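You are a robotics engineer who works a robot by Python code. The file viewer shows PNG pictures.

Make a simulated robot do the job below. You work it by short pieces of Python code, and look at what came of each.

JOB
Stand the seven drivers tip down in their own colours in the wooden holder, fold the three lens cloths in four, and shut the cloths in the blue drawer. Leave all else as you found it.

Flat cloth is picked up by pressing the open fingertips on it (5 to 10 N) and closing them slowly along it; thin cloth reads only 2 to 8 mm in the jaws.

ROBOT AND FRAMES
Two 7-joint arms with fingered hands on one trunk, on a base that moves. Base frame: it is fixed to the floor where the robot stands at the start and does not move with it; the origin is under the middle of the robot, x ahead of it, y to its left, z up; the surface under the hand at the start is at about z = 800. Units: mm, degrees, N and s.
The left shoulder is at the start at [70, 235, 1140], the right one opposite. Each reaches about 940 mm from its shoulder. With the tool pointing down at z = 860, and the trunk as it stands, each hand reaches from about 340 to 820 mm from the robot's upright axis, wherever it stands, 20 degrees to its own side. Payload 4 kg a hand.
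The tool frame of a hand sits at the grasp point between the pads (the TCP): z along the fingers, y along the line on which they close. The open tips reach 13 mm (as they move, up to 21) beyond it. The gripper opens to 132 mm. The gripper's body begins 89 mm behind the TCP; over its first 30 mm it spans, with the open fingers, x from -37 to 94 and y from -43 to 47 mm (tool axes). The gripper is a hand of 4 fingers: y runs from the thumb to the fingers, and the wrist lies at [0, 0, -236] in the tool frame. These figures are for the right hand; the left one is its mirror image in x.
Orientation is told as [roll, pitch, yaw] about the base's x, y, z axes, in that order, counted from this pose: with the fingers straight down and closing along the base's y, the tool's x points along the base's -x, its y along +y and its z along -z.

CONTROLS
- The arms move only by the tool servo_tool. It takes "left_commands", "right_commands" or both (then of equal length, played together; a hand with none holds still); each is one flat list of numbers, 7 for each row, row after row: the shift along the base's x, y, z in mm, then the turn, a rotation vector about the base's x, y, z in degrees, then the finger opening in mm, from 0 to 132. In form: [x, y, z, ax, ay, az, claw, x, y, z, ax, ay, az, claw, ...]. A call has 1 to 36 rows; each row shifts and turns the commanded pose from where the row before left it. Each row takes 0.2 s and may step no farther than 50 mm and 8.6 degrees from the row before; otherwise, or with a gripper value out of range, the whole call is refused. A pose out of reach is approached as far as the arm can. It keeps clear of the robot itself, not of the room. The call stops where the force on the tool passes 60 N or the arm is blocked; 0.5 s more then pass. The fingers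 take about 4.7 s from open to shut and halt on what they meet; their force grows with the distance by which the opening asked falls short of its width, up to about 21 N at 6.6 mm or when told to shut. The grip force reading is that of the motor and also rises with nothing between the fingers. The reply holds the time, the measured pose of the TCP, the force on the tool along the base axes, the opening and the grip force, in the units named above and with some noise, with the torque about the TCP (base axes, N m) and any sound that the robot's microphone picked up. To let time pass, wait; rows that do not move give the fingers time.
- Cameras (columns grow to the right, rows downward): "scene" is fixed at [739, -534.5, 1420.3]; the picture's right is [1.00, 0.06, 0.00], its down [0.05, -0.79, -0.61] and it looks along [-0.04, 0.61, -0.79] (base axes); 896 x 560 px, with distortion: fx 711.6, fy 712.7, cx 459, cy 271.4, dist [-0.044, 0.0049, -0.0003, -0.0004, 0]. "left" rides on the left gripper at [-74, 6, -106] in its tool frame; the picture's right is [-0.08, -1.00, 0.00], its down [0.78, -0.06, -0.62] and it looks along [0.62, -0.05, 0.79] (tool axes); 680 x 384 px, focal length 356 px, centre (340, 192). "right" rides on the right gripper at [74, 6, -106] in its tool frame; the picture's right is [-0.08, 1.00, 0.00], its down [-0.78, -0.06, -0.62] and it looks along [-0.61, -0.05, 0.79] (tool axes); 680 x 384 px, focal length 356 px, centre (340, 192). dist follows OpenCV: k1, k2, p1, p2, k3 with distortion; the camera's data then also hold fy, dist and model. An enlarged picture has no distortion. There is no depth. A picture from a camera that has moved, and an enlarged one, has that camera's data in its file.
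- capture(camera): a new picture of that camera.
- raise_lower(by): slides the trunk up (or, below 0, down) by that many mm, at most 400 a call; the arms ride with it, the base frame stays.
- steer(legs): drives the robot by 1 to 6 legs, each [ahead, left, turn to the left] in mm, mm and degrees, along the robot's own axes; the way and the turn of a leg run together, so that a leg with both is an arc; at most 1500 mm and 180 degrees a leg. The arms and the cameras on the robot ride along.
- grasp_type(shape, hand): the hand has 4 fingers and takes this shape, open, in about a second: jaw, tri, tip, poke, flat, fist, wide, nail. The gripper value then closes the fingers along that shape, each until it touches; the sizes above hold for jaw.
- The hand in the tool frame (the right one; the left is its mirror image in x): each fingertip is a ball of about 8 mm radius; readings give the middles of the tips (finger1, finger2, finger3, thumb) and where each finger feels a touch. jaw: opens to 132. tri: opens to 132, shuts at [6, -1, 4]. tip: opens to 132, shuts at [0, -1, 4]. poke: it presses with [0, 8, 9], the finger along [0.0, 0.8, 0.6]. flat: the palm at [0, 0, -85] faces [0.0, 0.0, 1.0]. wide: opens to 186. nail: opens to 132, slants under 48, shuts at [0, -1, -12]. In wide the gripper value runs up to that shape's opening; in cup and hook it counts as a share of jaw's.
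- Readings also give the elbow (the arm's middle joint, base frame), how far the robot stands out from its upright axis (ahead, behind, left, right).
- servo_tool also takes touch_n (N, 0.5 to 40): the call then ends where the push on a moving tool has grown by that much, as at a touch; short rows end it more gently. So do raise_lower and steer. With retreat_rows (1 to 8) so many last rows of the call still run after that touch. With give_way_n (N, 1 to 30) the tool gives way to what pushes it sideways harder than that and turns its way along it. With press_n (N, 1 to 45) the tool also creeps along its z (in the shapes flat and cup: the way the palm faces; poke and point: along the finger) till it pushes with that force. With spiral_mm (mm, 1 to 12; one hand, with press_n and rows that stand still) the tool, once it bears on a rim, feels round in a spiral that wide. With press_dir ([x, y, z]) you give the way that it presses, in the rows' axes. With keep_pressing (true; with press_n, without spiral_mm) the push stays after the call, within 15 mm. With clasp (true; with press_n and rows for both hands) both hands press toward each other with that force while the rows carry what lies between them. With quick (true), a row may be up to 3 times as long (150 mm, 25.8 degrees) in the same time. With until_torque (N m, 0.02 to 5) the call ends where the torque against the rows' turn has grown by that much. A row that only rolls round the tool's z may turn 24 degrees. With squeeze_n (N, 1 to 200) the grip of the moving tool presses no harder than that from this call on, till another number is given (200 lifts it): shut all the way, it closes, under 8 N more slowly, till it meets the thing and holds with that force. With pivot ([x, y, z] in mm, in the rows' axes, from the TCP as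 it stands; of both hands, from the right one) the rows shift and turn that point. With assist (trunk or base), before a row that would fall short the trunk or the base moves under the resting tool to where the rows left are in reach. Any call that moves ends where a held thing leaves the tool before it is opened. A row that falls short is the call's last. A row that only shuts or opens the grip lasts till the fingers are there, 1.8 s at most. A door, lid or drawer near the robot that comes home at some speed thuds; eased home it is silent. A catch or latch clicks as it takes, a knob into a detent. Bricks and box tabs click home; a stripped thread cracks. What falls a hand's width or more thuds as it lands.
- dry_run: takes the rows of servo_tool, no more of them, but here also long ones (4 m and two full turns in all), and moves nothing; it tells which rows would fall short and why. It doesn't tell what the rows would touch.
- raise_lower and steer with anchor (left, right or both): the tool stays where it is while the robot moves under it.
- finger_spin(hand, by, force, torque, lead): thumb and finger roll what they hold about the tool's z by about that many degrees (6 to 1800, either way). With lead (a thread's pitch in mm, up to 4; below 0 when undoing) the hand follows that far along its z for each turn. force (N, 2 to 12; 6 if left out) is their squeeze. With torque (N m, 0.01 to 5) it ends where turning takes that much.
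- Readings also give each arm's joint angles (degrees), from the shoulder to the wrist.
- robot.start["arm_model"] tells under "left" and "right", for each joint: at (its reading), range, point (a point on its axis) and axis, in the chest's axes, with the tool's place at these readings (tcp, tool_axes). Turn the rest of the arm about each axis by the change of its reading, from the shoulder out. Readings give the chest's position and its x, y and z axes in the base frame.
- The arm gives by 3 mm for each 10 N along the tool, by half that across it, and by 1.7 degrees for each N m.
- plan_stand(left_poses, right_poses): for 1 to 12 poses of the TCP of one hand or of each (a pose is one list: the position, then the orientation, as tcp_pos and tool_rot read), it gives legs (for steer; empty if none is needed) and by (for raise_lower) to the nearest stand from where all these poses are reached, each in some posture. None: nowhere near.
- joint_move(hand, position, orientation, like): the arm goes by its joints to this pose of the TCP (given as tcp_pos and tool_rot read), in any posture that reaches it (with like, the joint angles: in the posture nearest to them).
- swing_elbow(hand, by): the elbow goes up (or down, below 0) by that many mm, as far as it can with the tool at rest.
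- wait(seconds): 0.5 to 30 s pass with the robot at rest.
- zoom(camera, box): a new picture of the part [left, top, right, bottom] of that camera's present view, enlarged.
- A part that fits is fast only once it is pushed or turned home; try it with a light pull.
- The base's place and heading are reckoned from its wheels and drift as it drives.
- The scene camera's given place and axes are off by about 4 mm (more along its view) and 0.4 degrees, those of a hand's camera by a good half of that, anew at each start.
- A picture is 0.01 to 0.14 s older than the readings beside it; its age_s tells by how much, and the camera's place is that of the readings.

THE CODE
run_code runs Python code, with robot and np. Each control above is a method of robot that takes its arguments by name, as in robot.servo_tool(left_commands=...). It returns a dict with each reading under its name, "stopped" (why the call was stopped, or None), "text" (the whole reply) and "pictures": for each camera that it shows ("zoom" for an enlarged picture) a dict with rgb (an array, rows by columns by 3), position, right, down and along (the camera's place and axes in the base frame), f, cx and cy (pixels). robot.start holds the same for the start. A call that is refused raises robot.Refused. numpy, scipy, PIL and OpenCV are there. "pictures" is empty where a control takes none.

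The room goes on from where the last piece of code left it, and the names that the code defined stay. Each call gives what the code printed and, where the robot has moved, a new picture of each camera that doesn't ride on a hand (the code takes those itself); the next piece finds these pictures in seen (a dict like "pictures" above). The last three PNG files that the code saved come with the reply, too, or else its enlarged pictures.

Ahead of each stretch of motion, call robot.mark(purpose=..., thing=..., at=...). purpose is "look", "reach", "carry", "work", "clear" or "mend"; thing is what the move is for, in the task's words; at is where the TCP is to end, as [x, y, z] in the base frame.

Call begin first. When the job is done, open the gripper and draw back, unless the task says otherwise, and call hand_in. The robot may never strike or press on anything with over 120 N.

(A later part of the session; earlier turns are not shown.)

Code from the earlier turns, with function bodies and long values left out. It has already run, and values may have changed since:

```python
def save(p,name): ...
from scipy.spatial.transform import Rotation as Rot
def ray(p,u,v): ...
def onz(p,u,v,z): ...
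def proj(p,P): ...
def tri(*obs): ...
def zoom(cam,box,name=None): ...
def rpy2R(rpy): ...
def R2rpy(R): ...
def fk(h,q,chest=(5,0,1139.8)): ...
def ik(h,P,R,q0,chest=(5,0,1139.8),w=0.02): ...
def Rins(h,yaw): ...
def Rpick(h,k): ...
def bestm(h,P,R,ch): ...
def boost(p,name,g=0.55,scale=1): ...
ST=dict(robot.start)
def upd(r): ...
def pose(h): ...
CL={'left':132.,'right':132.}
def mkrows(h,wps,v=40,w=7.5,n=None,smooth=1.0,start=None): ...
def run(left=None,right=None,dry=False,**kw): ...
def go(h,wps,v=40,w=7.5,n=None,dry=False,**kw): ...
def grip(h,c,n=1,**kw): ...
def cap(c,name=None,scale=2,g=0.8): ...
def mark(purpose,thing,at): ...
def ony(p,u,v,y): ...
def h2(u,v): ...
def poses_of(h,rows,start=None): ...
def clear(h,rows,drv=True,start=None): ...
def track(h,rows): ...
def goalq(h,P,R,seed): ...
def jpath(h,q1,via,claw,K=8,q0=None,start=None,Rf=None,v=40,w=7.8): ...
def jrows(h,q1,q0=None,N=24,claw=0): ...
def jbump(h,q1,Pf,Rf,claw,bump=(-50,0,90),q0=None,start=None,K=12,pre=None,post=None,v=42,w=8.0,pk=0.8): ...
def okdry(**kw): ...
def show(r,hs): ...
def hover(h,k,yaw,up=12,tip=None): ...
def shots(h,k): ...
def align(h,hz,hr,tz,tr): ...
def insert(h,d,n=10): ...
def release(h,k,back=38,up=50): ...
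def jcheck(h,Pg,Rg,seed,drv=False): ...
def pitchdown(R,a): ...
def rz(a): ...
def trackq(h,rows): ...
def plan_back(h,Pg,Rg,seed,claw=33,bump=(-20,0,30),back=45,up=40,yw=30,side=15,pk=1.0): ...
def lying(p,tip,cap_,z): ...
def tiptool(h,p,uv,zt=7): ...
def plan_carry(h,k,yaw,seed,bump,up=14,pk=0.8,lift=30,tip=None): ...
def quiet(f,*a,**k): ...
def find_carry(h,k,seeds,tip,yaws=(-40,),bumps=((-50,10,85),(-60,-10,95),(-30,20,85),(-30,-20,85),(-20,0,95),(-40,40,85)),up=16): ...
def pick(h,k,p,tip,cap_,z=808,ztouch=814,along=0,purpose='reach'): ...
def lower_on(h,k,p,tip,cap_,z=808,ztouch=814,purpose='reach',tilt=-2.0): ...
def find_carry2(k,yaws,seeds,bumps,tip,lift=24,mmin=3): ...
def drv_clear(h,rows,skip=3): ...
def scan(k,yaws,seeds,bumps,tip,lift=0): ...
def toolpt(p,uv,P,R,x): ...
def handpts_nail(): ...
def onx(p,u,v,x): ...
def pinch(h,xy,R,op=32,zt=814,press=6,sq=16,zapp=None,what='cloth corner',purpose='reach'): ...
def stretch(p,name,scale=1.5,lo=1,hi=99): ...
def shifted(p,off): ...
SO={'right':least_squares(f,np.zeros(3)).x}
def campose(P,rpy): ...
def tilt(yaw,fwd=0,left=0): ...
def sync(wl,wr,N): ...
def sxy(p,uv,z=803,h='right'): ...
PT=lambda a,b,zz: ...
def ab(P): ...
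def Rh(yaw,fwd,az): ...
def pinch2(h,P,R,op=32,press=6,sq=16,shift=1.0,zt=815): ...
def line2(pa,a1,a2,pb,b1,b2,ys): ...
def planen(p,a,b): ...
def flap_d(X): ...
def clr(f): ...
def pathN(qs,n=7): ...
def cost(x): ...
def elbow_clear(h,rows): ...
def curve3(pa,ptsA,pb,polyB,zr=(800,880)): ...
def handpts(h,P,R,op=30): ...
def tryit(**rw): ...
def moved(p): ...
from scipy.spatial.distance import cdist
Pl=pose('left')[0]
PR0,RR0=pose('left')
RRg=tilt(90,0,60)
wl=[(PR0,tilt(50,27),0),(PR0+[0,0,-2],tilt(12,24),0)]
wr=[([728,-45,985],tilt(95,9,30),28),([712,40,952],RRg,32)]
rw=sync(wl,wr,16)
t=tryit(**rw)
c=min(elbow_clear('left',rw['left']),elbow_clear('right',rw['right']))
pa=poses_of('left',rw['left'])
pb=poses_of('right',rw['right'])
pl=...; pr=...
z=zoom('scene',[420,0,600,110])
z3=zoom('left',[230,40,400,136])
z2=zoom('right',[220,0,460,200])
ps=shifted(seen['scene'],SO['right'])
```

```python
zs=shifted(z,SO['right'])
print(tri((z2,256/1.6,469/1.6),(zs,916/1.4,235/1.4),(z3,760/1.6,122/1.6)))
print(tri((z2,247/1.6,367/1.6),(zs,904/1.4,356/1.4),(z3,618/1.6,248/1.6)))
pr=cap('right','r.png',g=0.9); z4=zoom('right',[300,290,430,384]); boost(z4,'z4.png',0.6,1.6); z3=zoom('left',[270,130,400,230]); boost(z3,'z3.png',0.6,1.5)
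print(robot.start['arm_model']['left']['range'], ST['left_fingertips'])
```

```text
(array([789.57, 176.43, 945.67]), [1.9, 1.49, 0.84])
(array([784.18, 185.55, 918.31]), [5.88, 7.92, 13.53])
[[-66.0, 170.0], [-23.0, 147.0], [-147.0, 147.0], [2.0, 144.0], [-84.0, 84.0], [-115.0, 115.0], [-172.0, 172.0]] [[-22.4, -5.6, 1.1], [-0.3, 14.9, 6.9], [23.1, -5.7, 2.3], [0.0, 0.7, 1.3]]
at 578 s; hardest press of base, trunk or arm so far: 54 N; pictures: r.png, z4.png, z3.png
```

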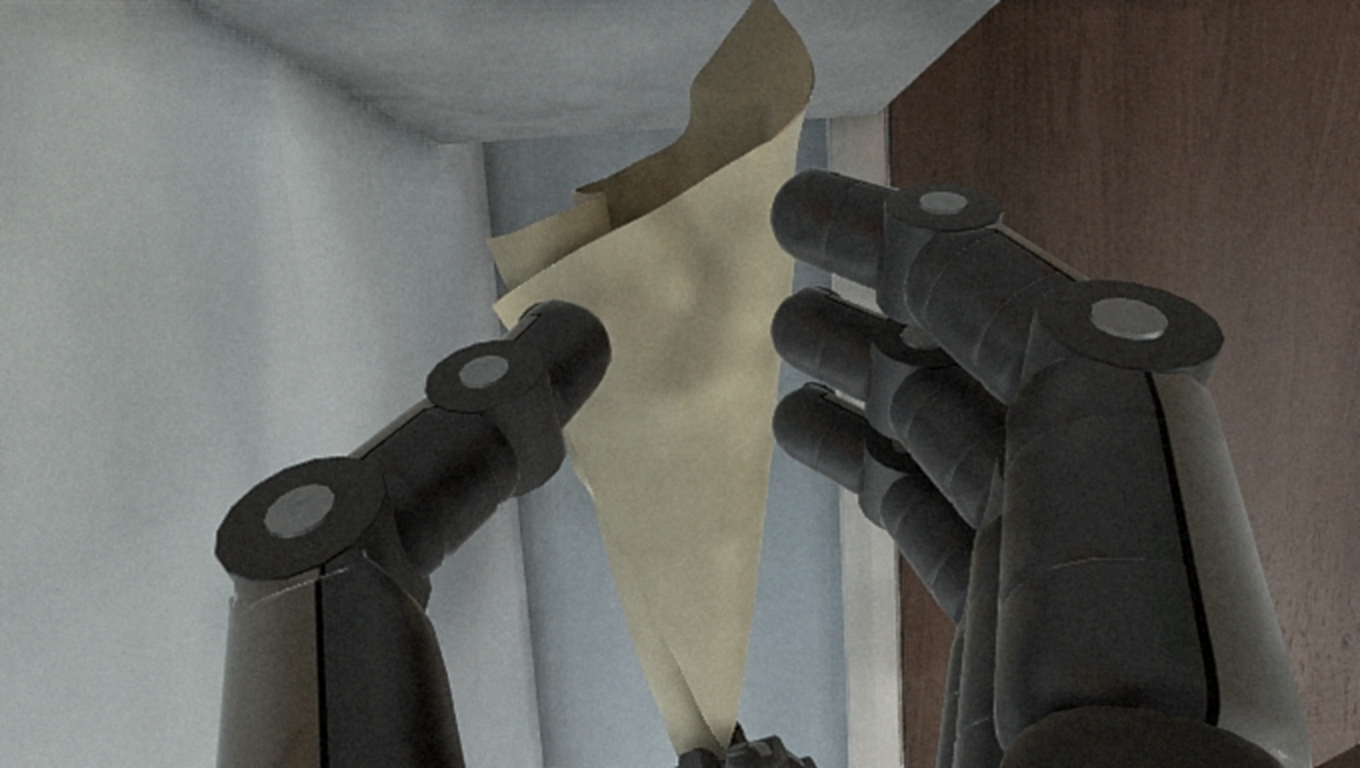

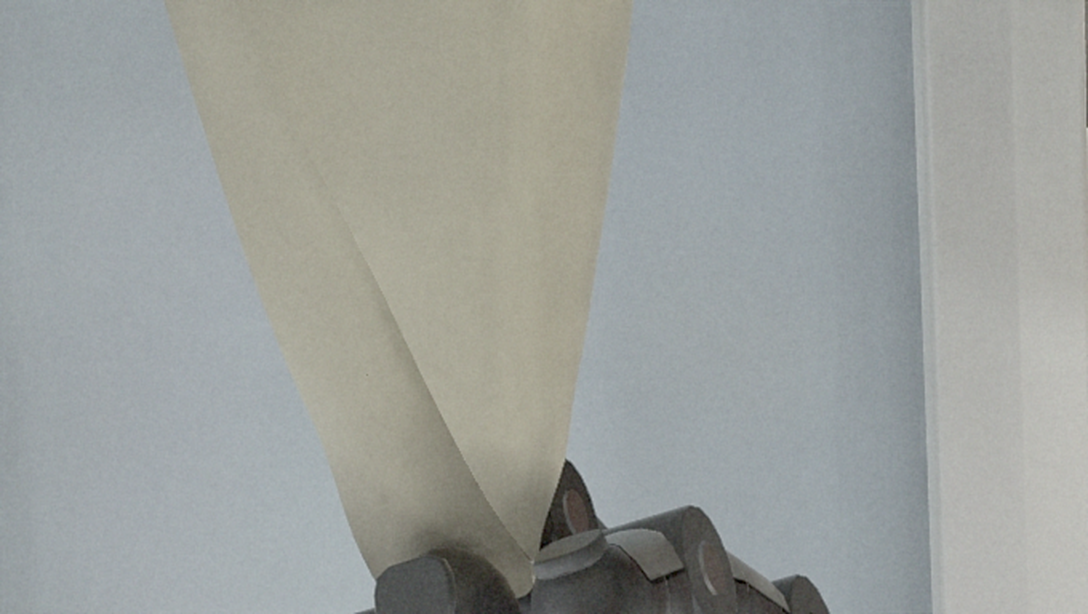

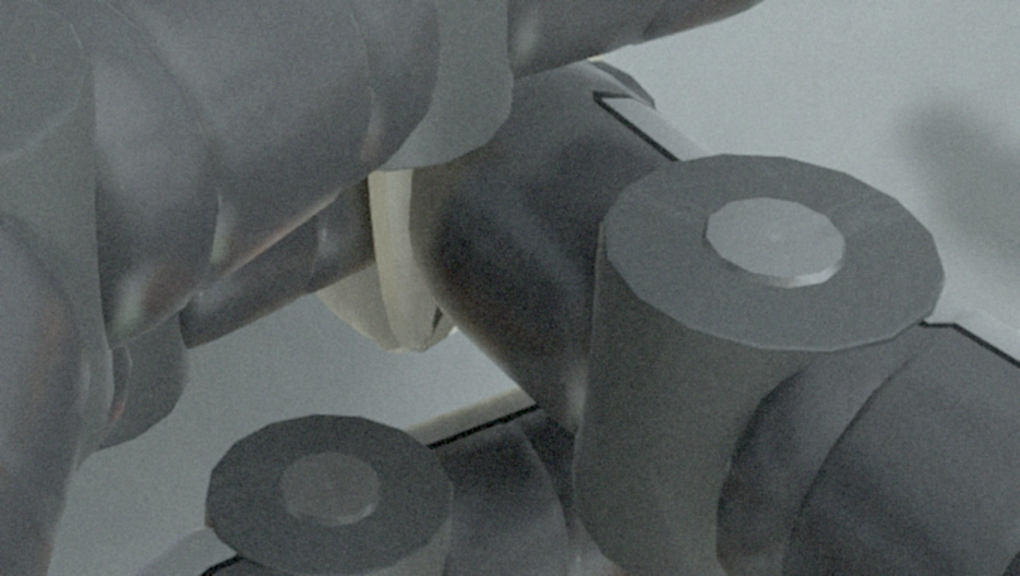

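```python
P,R=pose('left'); rows=mkrows('left',[(P+[0,0,35],R,0)],v=10); t=tryit(left=rows); print(t)
if t=='OK':
    mark('carry','beige cloth, lift it clear of the table',P+[0,0,35]); r=run(left=rows); pa_=cap('right','ra.png',g=0.9); robot.wait(seconds=2.5)
    pl=cap('left','l.png',g=0.7); pr=cap('right','r.png',g=0.9)
```

```text
OK
t 579.6 stopped: None
  left [724.9, 190.4, 1179.9] [-5.8, -23.6, 13.4] F [-0.1, 0.2, -0.7] op 0.0 g 13.6 q [152, 26, -126, 92, -71, 33, -106] el [361, 369, 1416]
at 584 s; hardest press of base, trunk or arm so far: 54 N; pictures: scene, ra.png, l.png, r.png
```

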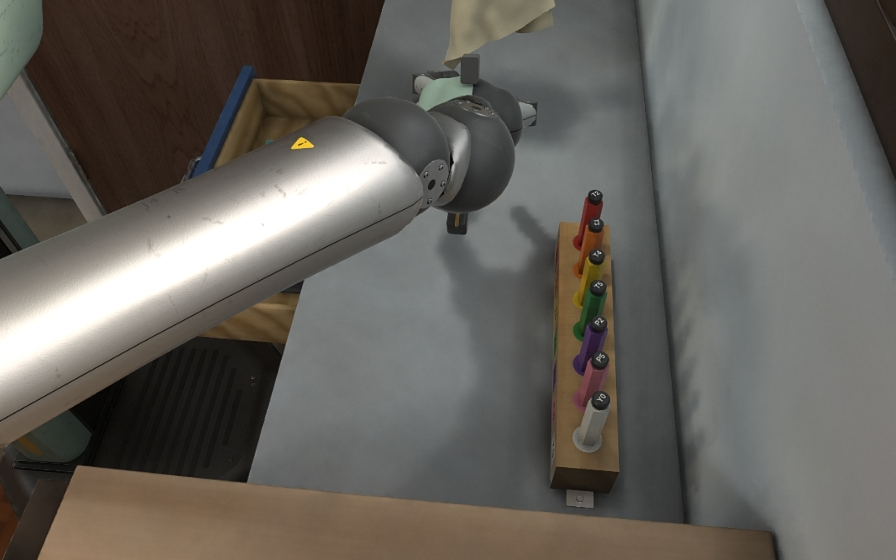

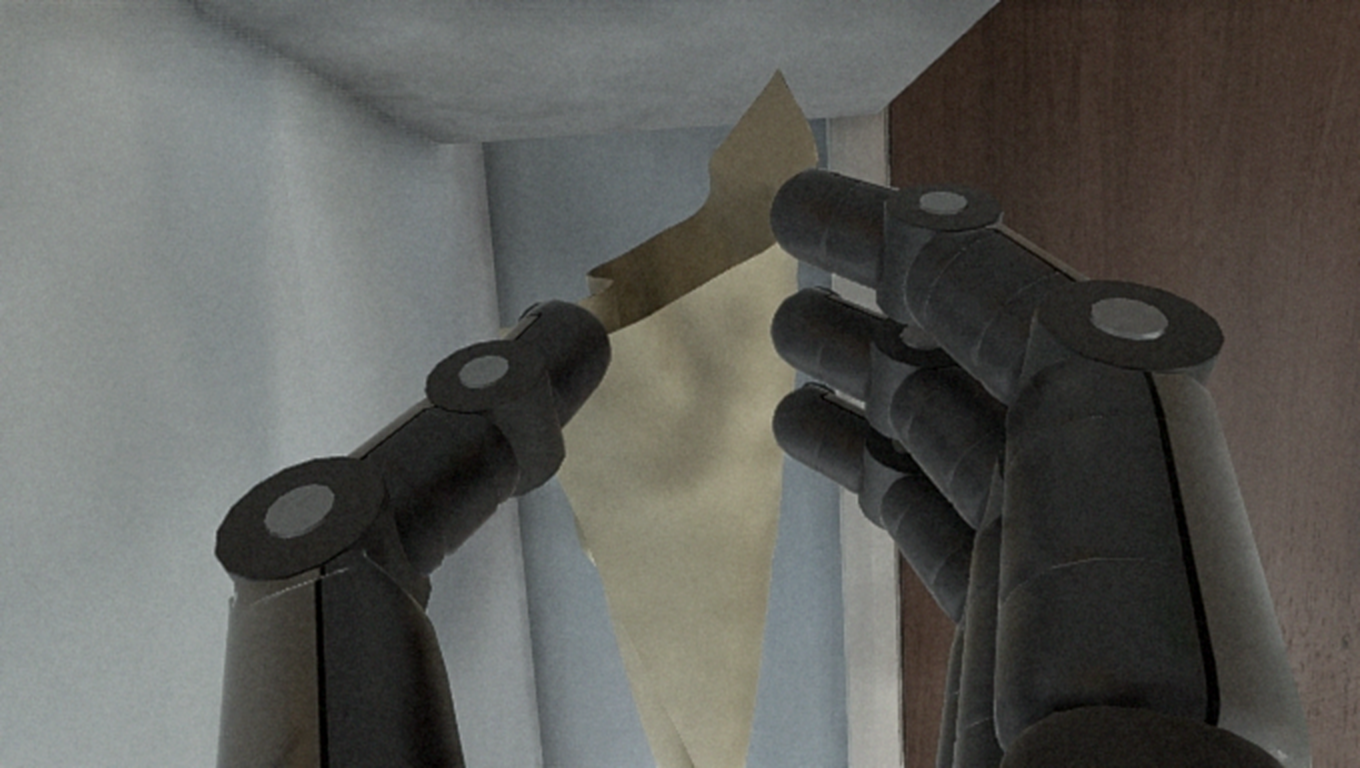

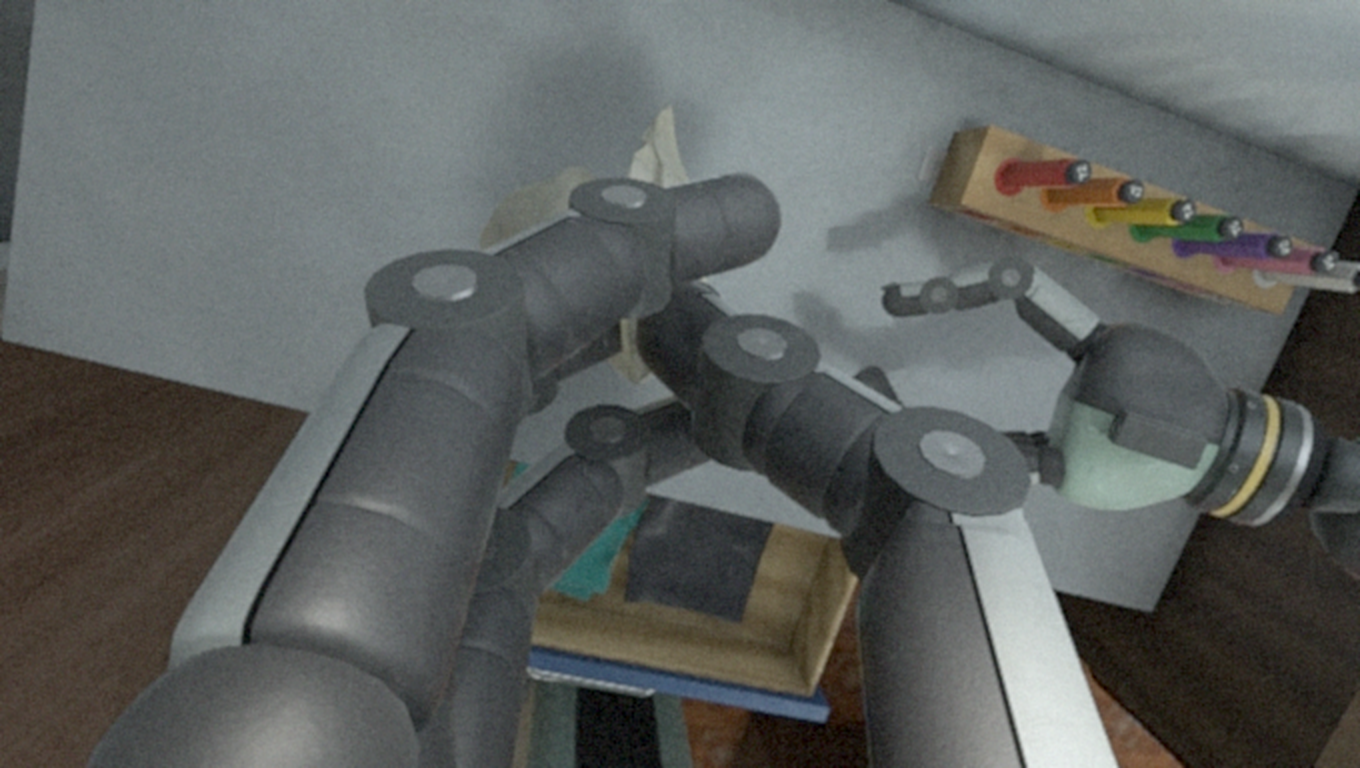

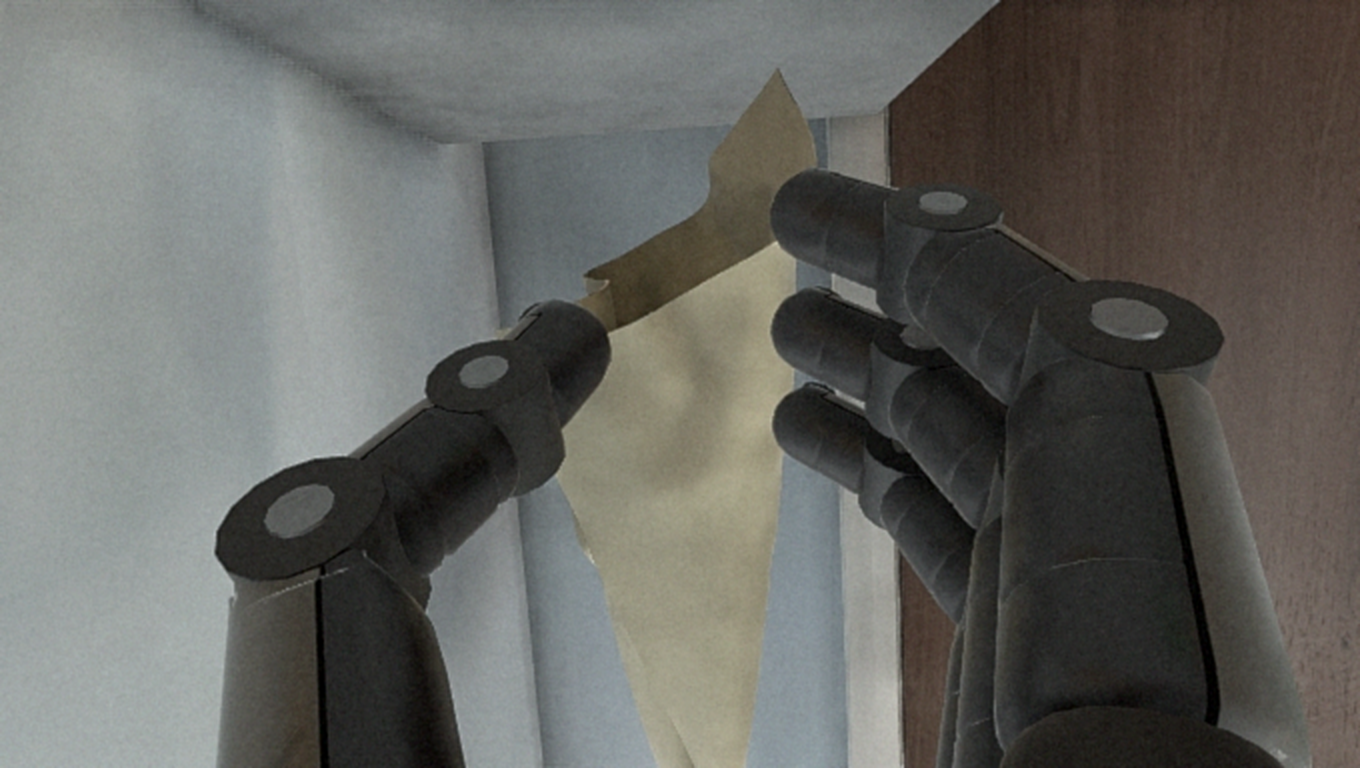

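```python
PR0,RR0=pose('left'); pr0=pr
Rz=lambda a: Rot.from_euler('z',a,degrees=True).as_matrix()
RRg=Rz(10)@tilt(90,0,64)
wl=[([712,193,1180],Rz(-40)@RR0,0),([700,195,1180],Rz(-80)@RR0,0)]; wr=[([718,42,962],Rz(5)@tilt(90,0,62),28),([724,45,972],RRg,28)]
rw=sync(wl,wr,18); t=tryit(**rw); print(t); c=min(elbow_clear('left',rw['left']),elbow_clear('right',rw['right']))
if t=='OK' and c>20:
    mark('reach','beige cloth, second corner',wr[-1][0]); r=run(**rw); robot.wait(seconds=1.5)
    pl=cap('left','l.png',g=0.7); pr=cap('right','r.png',g=0.9)
```

```text
left max step 1.7 4.9
right max step 1.5 0.7
left hand would fall short: row 17 (row 17: joint 3, 7 at its end (1 is at the shoulder); short by 1.0 mm and 4.0 degrees; another posture of the arm reaches the last pos
elbow: flap 700 left wall 131 q end [ 155.   31. -144.   89.  -39.   62. -169.] [ 341.  407. 1406.]
elbow: flap 96 left wall 933 q end [  95.   33. -103.   80.  -24.   49.  -22.] [ 501. -390. 1160.]
at 584 s; hardest press of base, trunk or arm so far: 54 N; pictures: scene
```

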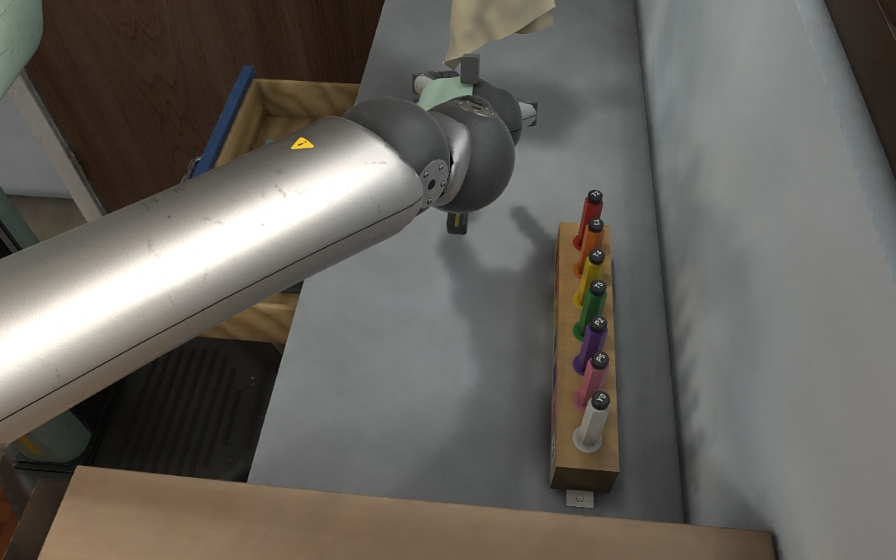

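```python
RRg=Rz(22)@tilt(90,0,64)
wl=[([706,185,1180],Rz(-34)@RR0,0),([688,180,1180],Rz(-68)@RR0,0)]; wr=[([727,44,962],Rz(11)@tilt(90,0,62),28),([742,50,972],RRg,26)]
rw=sync(wl,wr,16); t=tryit(**rw); print(t); c=min(elbow_clear('left',rw['left']),elbow_clear('right',rw['right']))
hp=handpts('right',np.array(wr[-1][0]),RRg,30); print(hp[hp[:,0]>800].round(0)[:,[0,1,2]].min(0), hp[:,0].max())
if t=='OK' and c>20:
    mark('reach','beige cloth, second corner',wr[-1][0]); r=run(**rw); robot.wait(seconds=1.5)
    pl=cap('left','l.png',g=0.7); pr=cap('right','r.png',g=0.9)
```

```text
left max step 2.8 4.8
right max step 2.7 1.6
OK
elbow: flap 700 left wall 128 q end [ 154.   32. -136.   89.  -52.   58. -169.] [ 346.  406. 1404.]
elbow: flap 96 left wall 865 q end [  97.   20. -111.   60.  -23.   70.  -29.] [ 527. -322. 1170.]
[ 802. -180.  926.] 879.4720586309162
t 587.5 stopped: None
  left [688.1, 180.3, 1180.5] [-5.8, -23.5, -54.5] F [-0.1, 0.3, -0.7] op 0.0 g 14.1 q [153, 34, -132, 90, -58, 56, -172] el [351, 414, 1398]
  right [742.3, 50.4, 972.0] [-0.1, -63.9, 112.0] F [-0.5, -1.5, 0.6] op 24.7 g 0.0 q [98, 20, -110, 61, -24, 69, -30] el [525, -325, 1172]
at 589 s; hardest press of base, trunk or arm so far: 54 N; pictures: scene, l.png, r.png
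```

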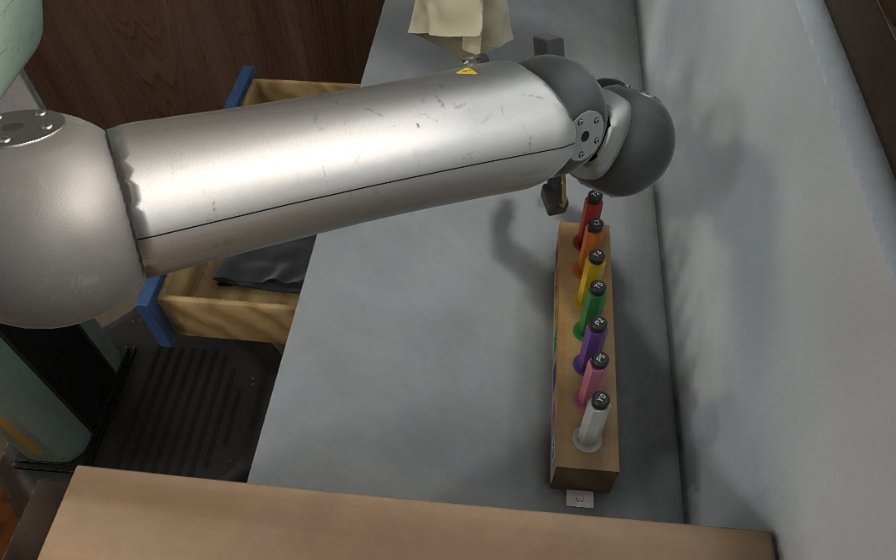

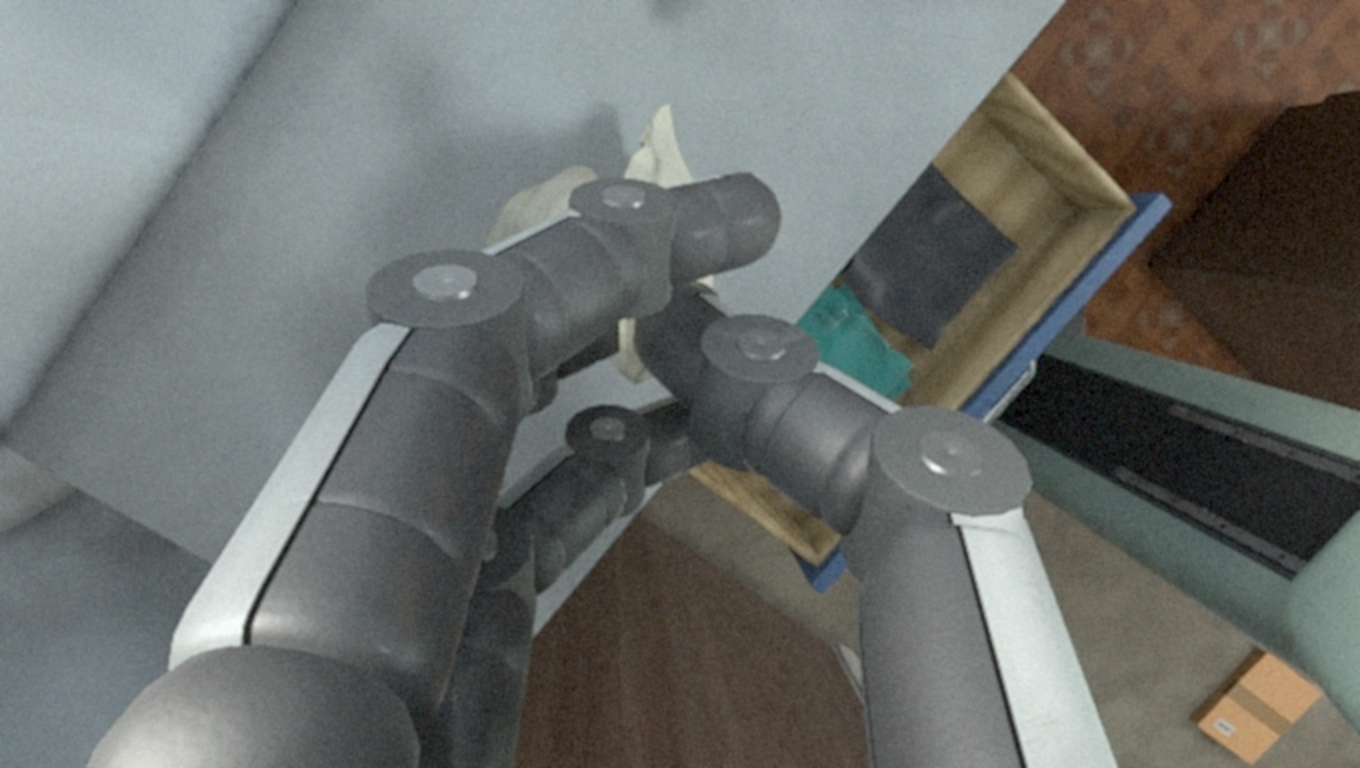

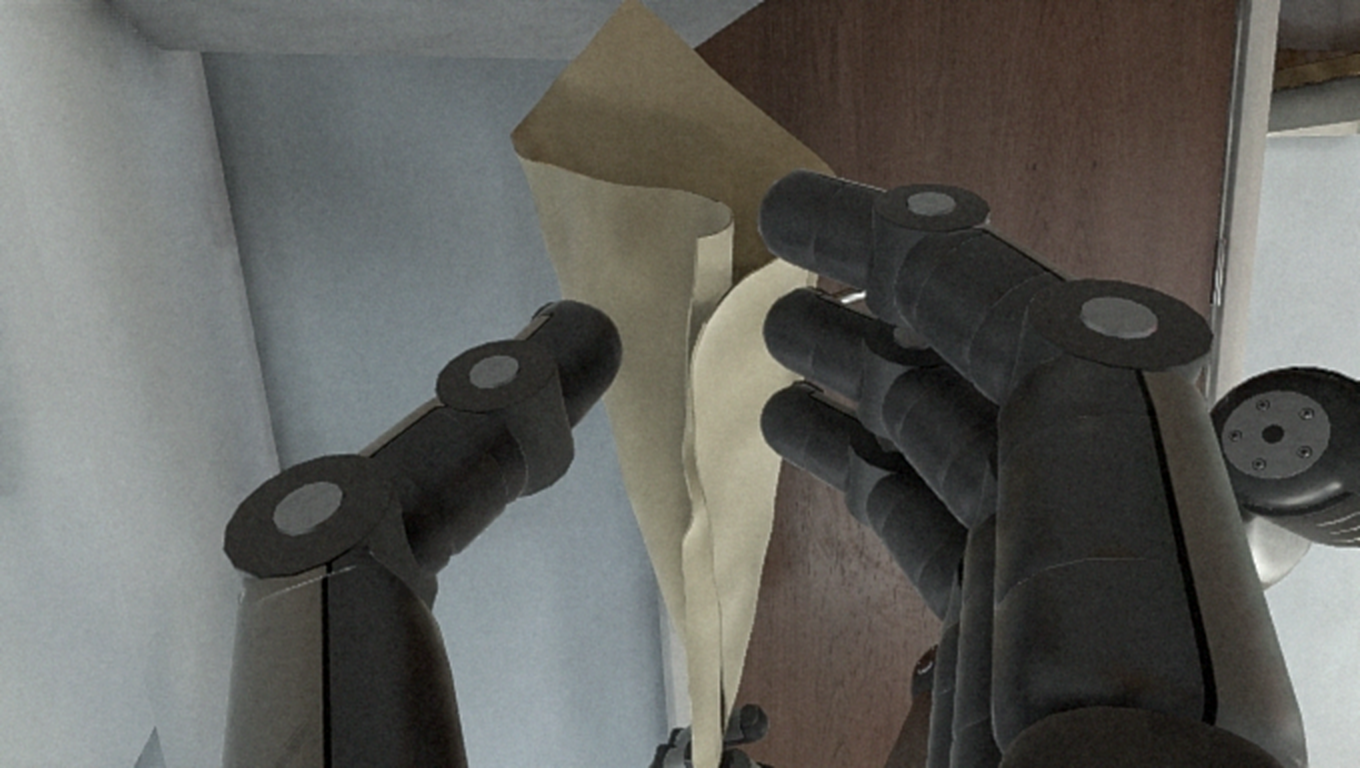

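```python
z2=zoom('right',[300,80,420,250]); boost(z2,'z2.png',0.9,2); z=zoom('scene',[400,0,530,75]); boost(z,'z.png',0.9,1.4); z3=zoom('left',[280,40,390,110]); boost(z3,'z3.png',1.3,1.5)
```

```text
at 589 s; hardest press of base, trunk or arm so far: 54 N; pictures: z2.png, z.png, z3.png
```

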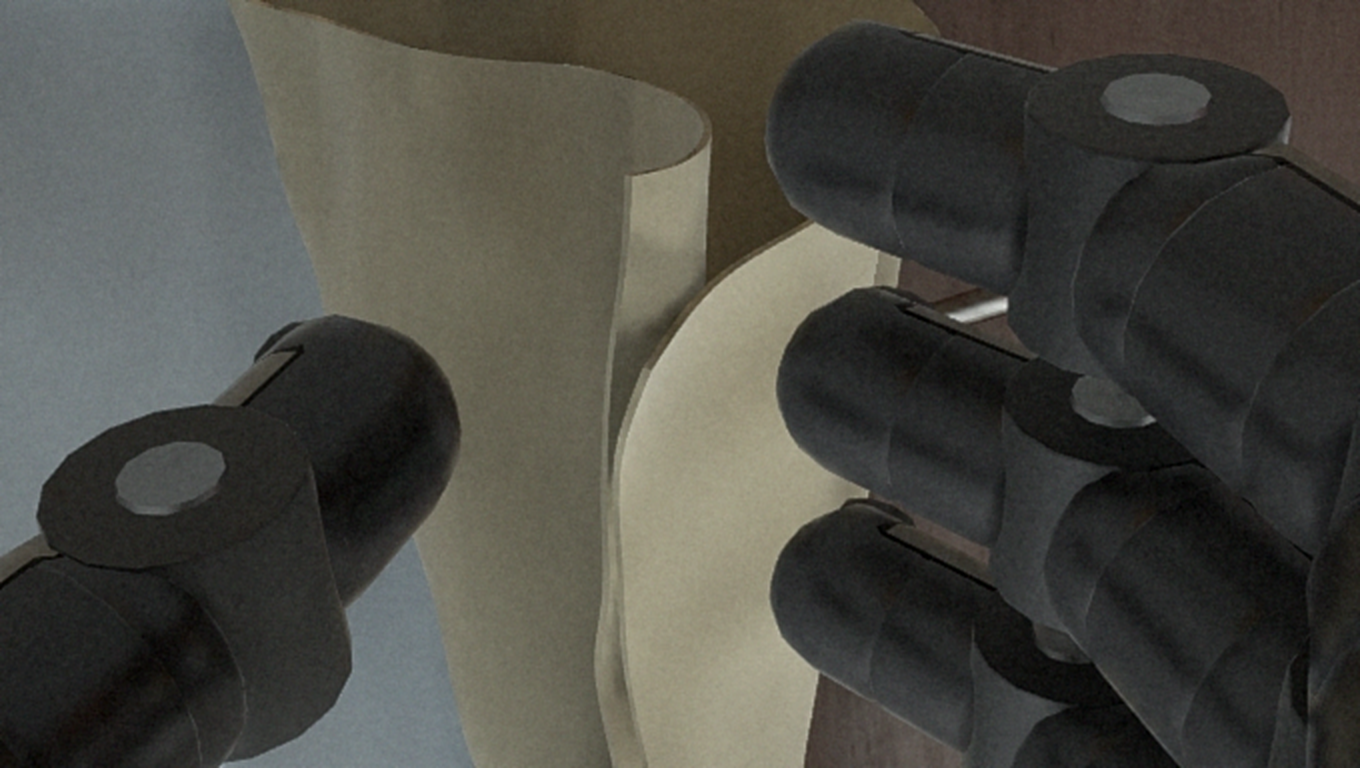

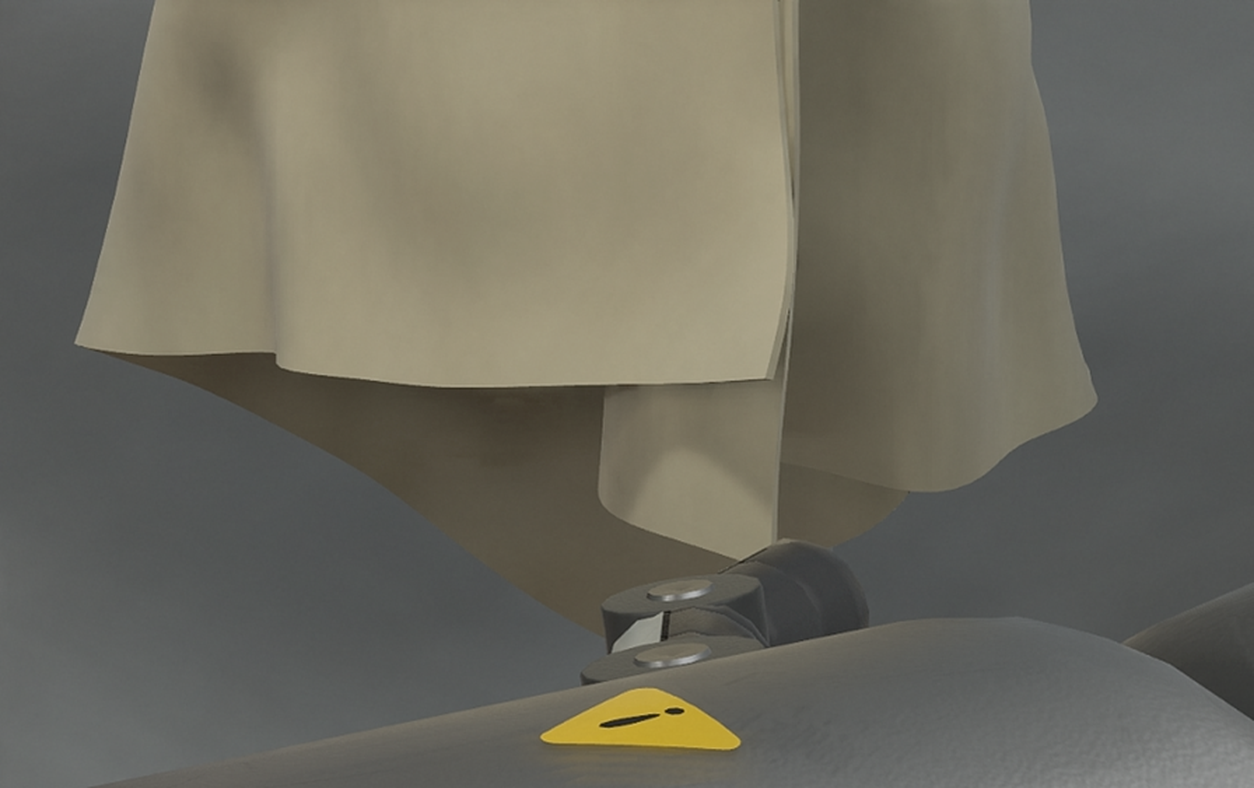

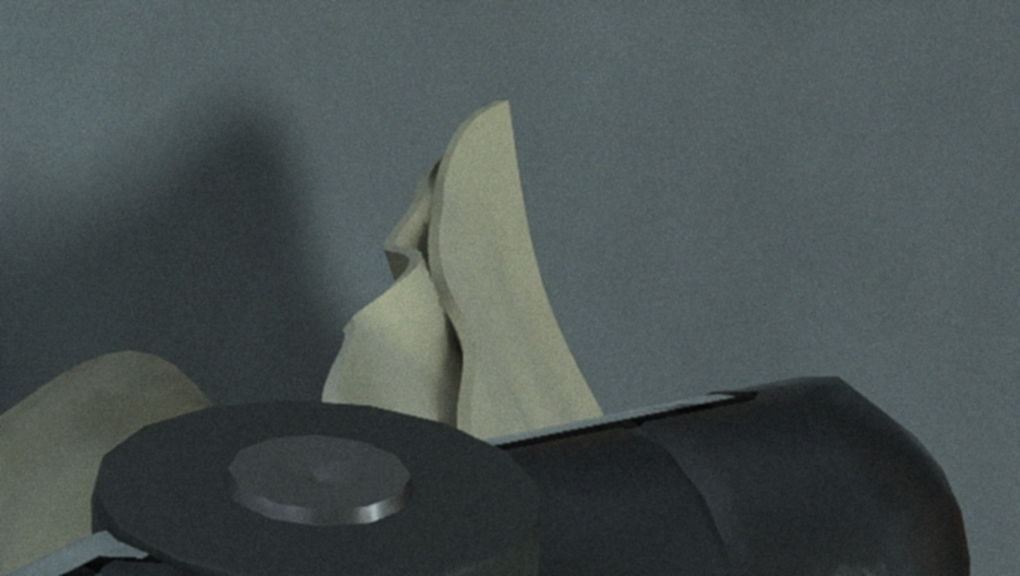

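```python
zs=shifted(z,SO['right']); P,R=pose('right')
C1=tri((z2,648/2,368/2),(zs,770/1.4,379/1.4),(z3,509/1.5,101/1.5)); print('C1',C1,tri((z2,648/2,368/2),(zs,770/1.4,379/1.4)))
C2=tri((z2,628/2,177/2),(zs,775/1.4,572/1.4)); print('C2',C2)
print('C2 lower edge'); E2=curve3(z2,np.array([(660,172),(695,155),(710,130)])/2,zs,np.array([(775,572),(740,558),(640,525),(605,505),(598,490)])/1.4,zr=(935,975))
print('C1 lower edge'); E1=curve3(z2,np.array([(675,325),(710,283),(760,247)])/2,zs,np.array([(770,379),(600,386),(440,386),(280,368)])/1.4,zr=(945,1000))
print('C2 upper edge'); E3=curve3(z2,np.array([(620,260),(608,360),(604,470)])/2,zs,np.array([(775,560),(778,440),(790,340),(798,200),(797,0)])/1.4,zr=(955,1020))
for nm,X_ in (('C1',C1[0]),('C2',C2[0])): print(nm,(X_-P)@R)
print([((X_-P)@R).round(0) for X_ in E2+E1+E3])
```

```text
C1 (array([711.01, 118.08, 977.56]), [0.81, 0.52, 0.5]) (array([711.37, 117.59, 977.66]), [0.6, 0.6])
C2 (array([712.73, 116.24, 953.96]), [0.83, 0.83])
C2 lower edge
[330.  86.] 2.6 [709.3 116.4 954. ]
[348.  78.] 542.6 [637.  271.3 952. ]
[355.  65.] 13.7 [691.7 140.1 949. ]
C1 lower edge
[338. 162.] 2.9 [705.6 123.3 973.5]
[355. 142.] 0.6 [698.1 128.5 969. ]
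[380. 124.] 10.6 [689.6 130.4 965. ]
C2 upper edge
[310. 130.] 8.0 [713.  122.1 964.5]
[304. 180.] 2.8 [712.3 130.9 978. ]
[302. 235.] 1.8 [712.5 135.  993.5]
C1 [-37.76   3.77  64.42]
C2 [-15.53   2.88  72.7 ]
[array([-16.,   6.,  74.]), array([-90.,  15., 228.]), array([-24.,  13., 102.]), array([-37.,   7.,  72.]), array([-36.,  12.,  81.]), array([-35.,  19.,  87.]), array([-27.,   0.,  73.]), array([-43.,  -2.,  74.]), array([-59.,  -4.,  71.])]
at 589 s; hardest press of base, trunk or arm so far: 54 N; pictures: none, as the robot has not moved
```

```python
Pg=P+R@np.array([-26.5,7,84]); print(Pg)
mark('reach','beige cloth, second corner',Pg)
r=upd(robot.grasp_type(shape='tip',hand='right')); CL['right']=132; print(r['right_fingertips'],r['right_opening'])
rows=mkrows('right',[(Pg-R[:,2]*38,R,24)],v=4,n=18)
r=run(right=rows); r=grip('right',24,1); print(r['right_fingertips'])
pr=cap('right','r.png',g=0.8)
```

```text
[703.32 128.59 958.84]
[[23.5, 94.3, -6.6], [0.0, 72.5, 5.8], [-23.0, 94.7, -6.5], [0.2, -72.6, 4.8]] 131.3
t 594.5 stopped: None
  right [716.2, 97.3, 975.0] [0.0, -64.0, 111.8] F [-0.3, -1.5, 0.2] op 28.6 g 3.5 q [97, 20, -106, 68, -25, 61, -27] el [527, -320, 1169]
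t 595.0 stopped: None
  right [716.3, 97.1, 975.0] [0.0, -64.0, 111.8] F [-0.5, -1.4, 0.2] op 23.7 g 0.1 q [97, 20, -106, 68, -25, 61, -27] el [527, -320, 1169]
   ['left_mean force: [-0.06, 0.4, -0.62]', 'right_mean force: [-0.38, -1.4, 0.22]']
[[22.1, 98.9, -8.6], [0.3, 18.4, 4.0], [-22.4, 98.3, -9.0], [-0.1, -22.0, 2.4]]
at 595 s; hardest press of base, trunk or arm so far: 54 N; pictures: scene, r.png
```

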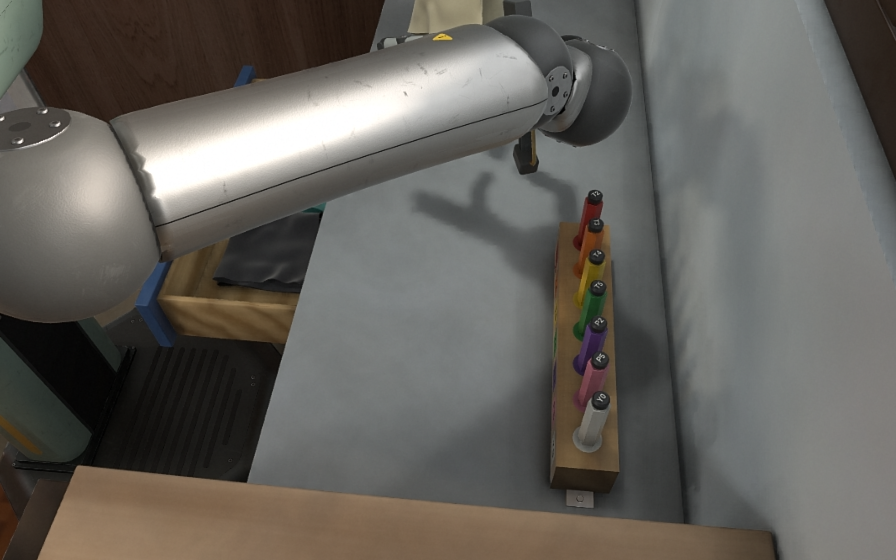

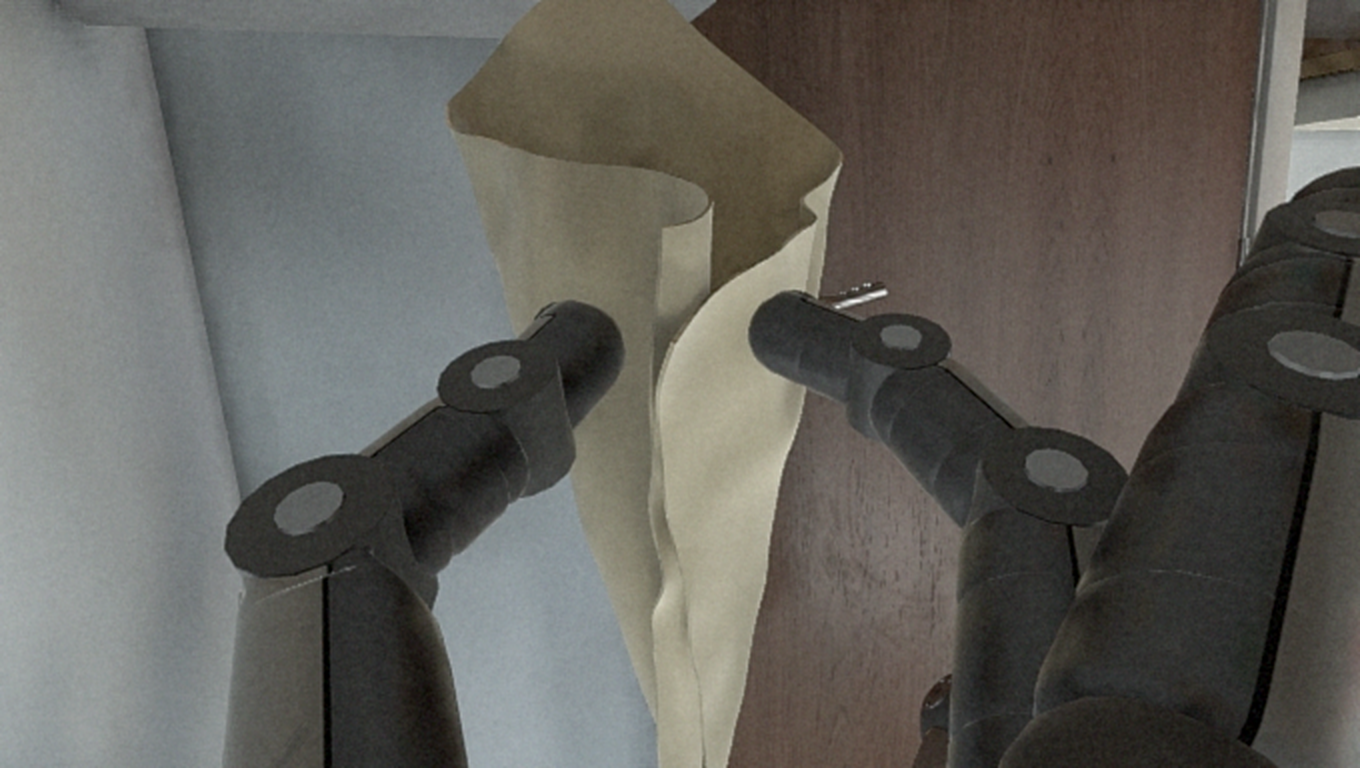

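```python
z2a=z2; P,R=pose('right')
z2=zoom('right',[290,80,410,210]); boost(z2,'z2.png',0.9,2)
def tf(X_): return ((X_-P)@R).round(1)
print(tf(C2[0]),tf(C1[0]))
print('pred', proj(pr,C2[0])*2, proj(pr,C1[0])*2)
c2=tri((z2a,628/2,177/2),(pr,*h2(663,229))); c1=tri((z2a,648/2,368/2),(pr,*h2(674,344))); print(c2,tf(c2[0]),c1,tf(c1[0]))
b=tri((z2a,711/2,130/2),(pr,*h2(713,201))); print('bend',b,tf(b[0]))
```

```text
[10.5 -3.8 26.4] [-11.7  -2.9  18.1]
pred [663.12 226.04] [676.5  340.75]
(array([709.03, 127.81, 954.38]), [0.03, 0.03]) [ 4.8 -4.7 37.1] (array([711.88, 117.71, 977.95]), [0.07, 0.07]) [-11.8  -3.5  17.4]
bend (array([697.19, 127.4 , 949.16]), [0.08, 0.08]) [ 7.8  6.5 43. ]
at 595 s; hardest press of base, trunk or arm so far: 54 N; pictures: z2.png
```

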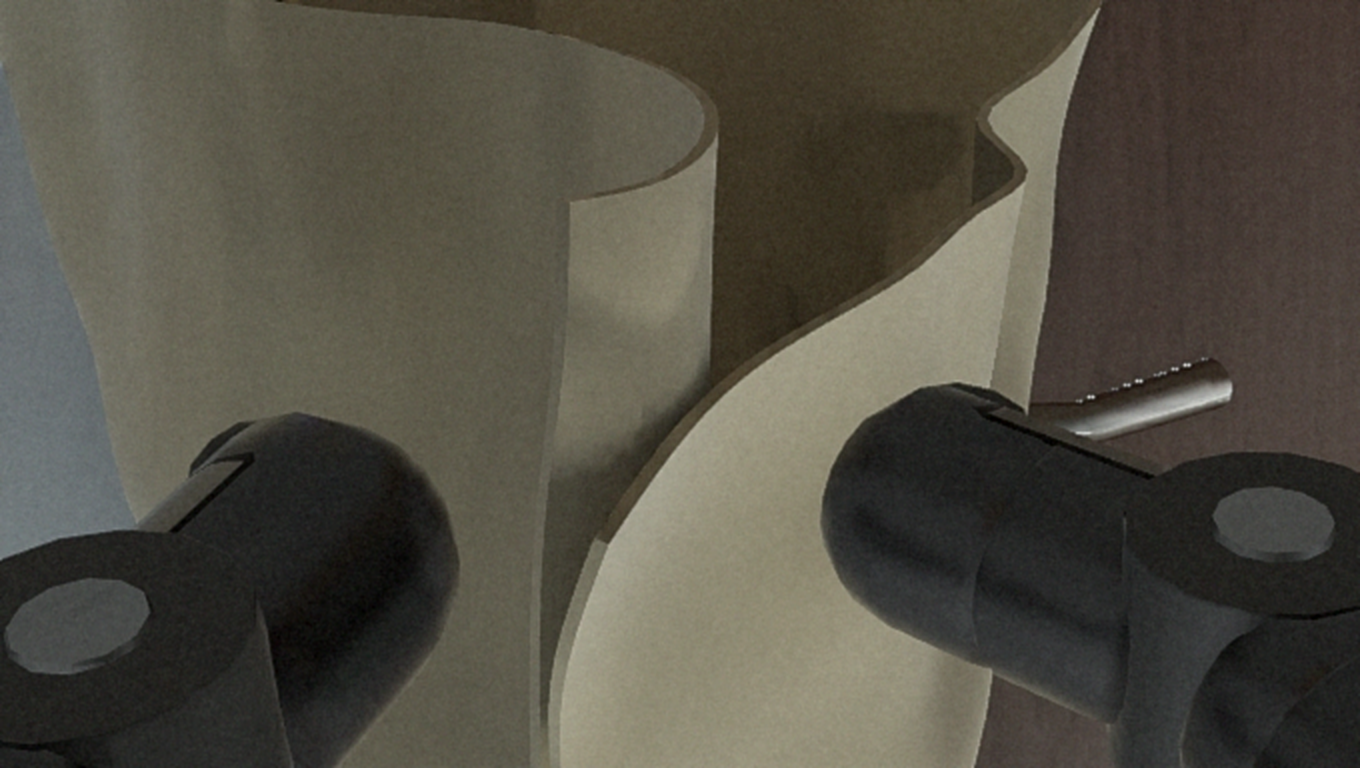

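```python
PR1,RR1=pose('left'); dR=RR1@RR0.T
pm=moved(pr0)
c2=tri((z2,571/2,202/2),(pm,*h2(497,333))); print(c2,tf(c2[0]))
c2b=tri((z2a,632/2,177/2),(z2,571/2,202/2)); print(c2b,tf(c2b[0]))
z=zoom('scene',[430,0,520,70]); boost(z,'z.png',0.9,1.4)
for X_ in (c2[0],C2[0]): print(proj(shifted(z,SO['right']),X_)*1.4, proj(zs,X_)*1.4)
```

```text
(array([711.86, 118.84, 955.35]), [0.94, 0.94]) [ 8.1 -3.9 28.2]
(array([711.29, 120.65, 954.39]), [0.0, 0.0]) [ 8.1 -4.1 30.4]
[686.26 595.26] [774.94 543.56]
[693.72 623.93] [781.38 568.31]
at 595 s; hardest press of base, trunk or arm so far: 54 N; pictures: z.png
```

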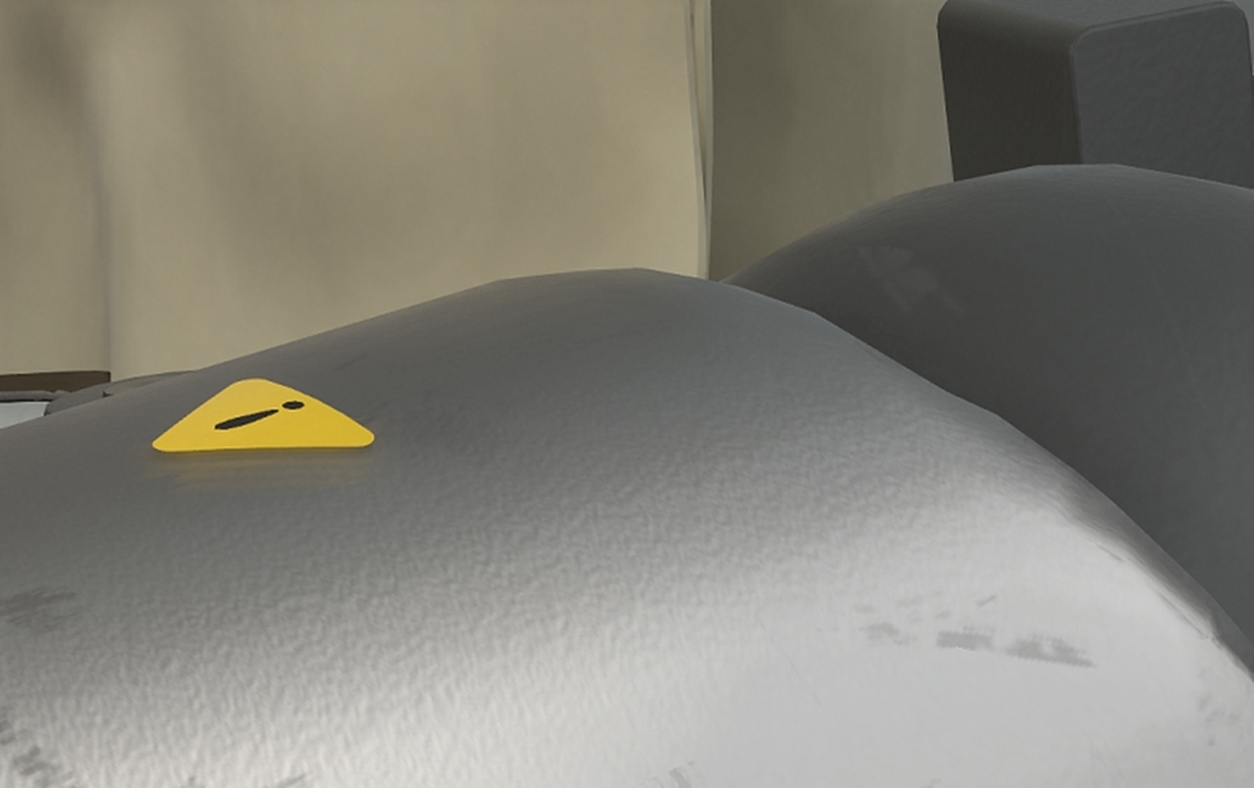

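```python
Pg=P+R@np.array([-1.5,3,39]); mark('reach','beige cloth, second corner',Pg)
r=go('right',[(Pg,R,23)],v=10)
pa_=cap('right','ra.png',g=0.8)
r=run(right=[[0,0,0,0,0,0,c] for c in (17,11,5,0,0,0)],squeeze_n=12); print(r['right_fingertips'])
pr=cap('right','r.png',g=0.8); z2=zoom('right',[290,100,410,220]); boost(z2,'z2.png',0.7,1.7)
```

```text
t 596.6 stopped: None
  right [699.8, 129.5, 959.2] [0.0, -64.0, 111.8] F [-0.6, -1.5, 0.2] op 23.1 g 0.1 q [94, 18, -104, 70, -24, 56, -26] el [531, -309, 1157]
t 599.3 stopped: None
  right [699.9, 129.3, 959.4] [0.0, -64.0, 111.8] F [-0.5, -1.5, 0.3] op 7.8 g 11.6 q [94, 18, -104, 70, -24, 56, -26] el [531, -309, 1157]
   ['left_mean force: [-0.06, 0.42, -0.64]', 'right_mean force: [-0.57, -1.46, 0.29]']
[[23.2, 85.0, 0.8], [-0.2, 6.8, 3.2], [-22.8, 84.3, 0.5], [-0.3, -10.6, 1.7]]
at 600 s; hardest press of base, trunk or arm so far: 54 N; pictures: scene, ra.png, r.png, z2.png
```

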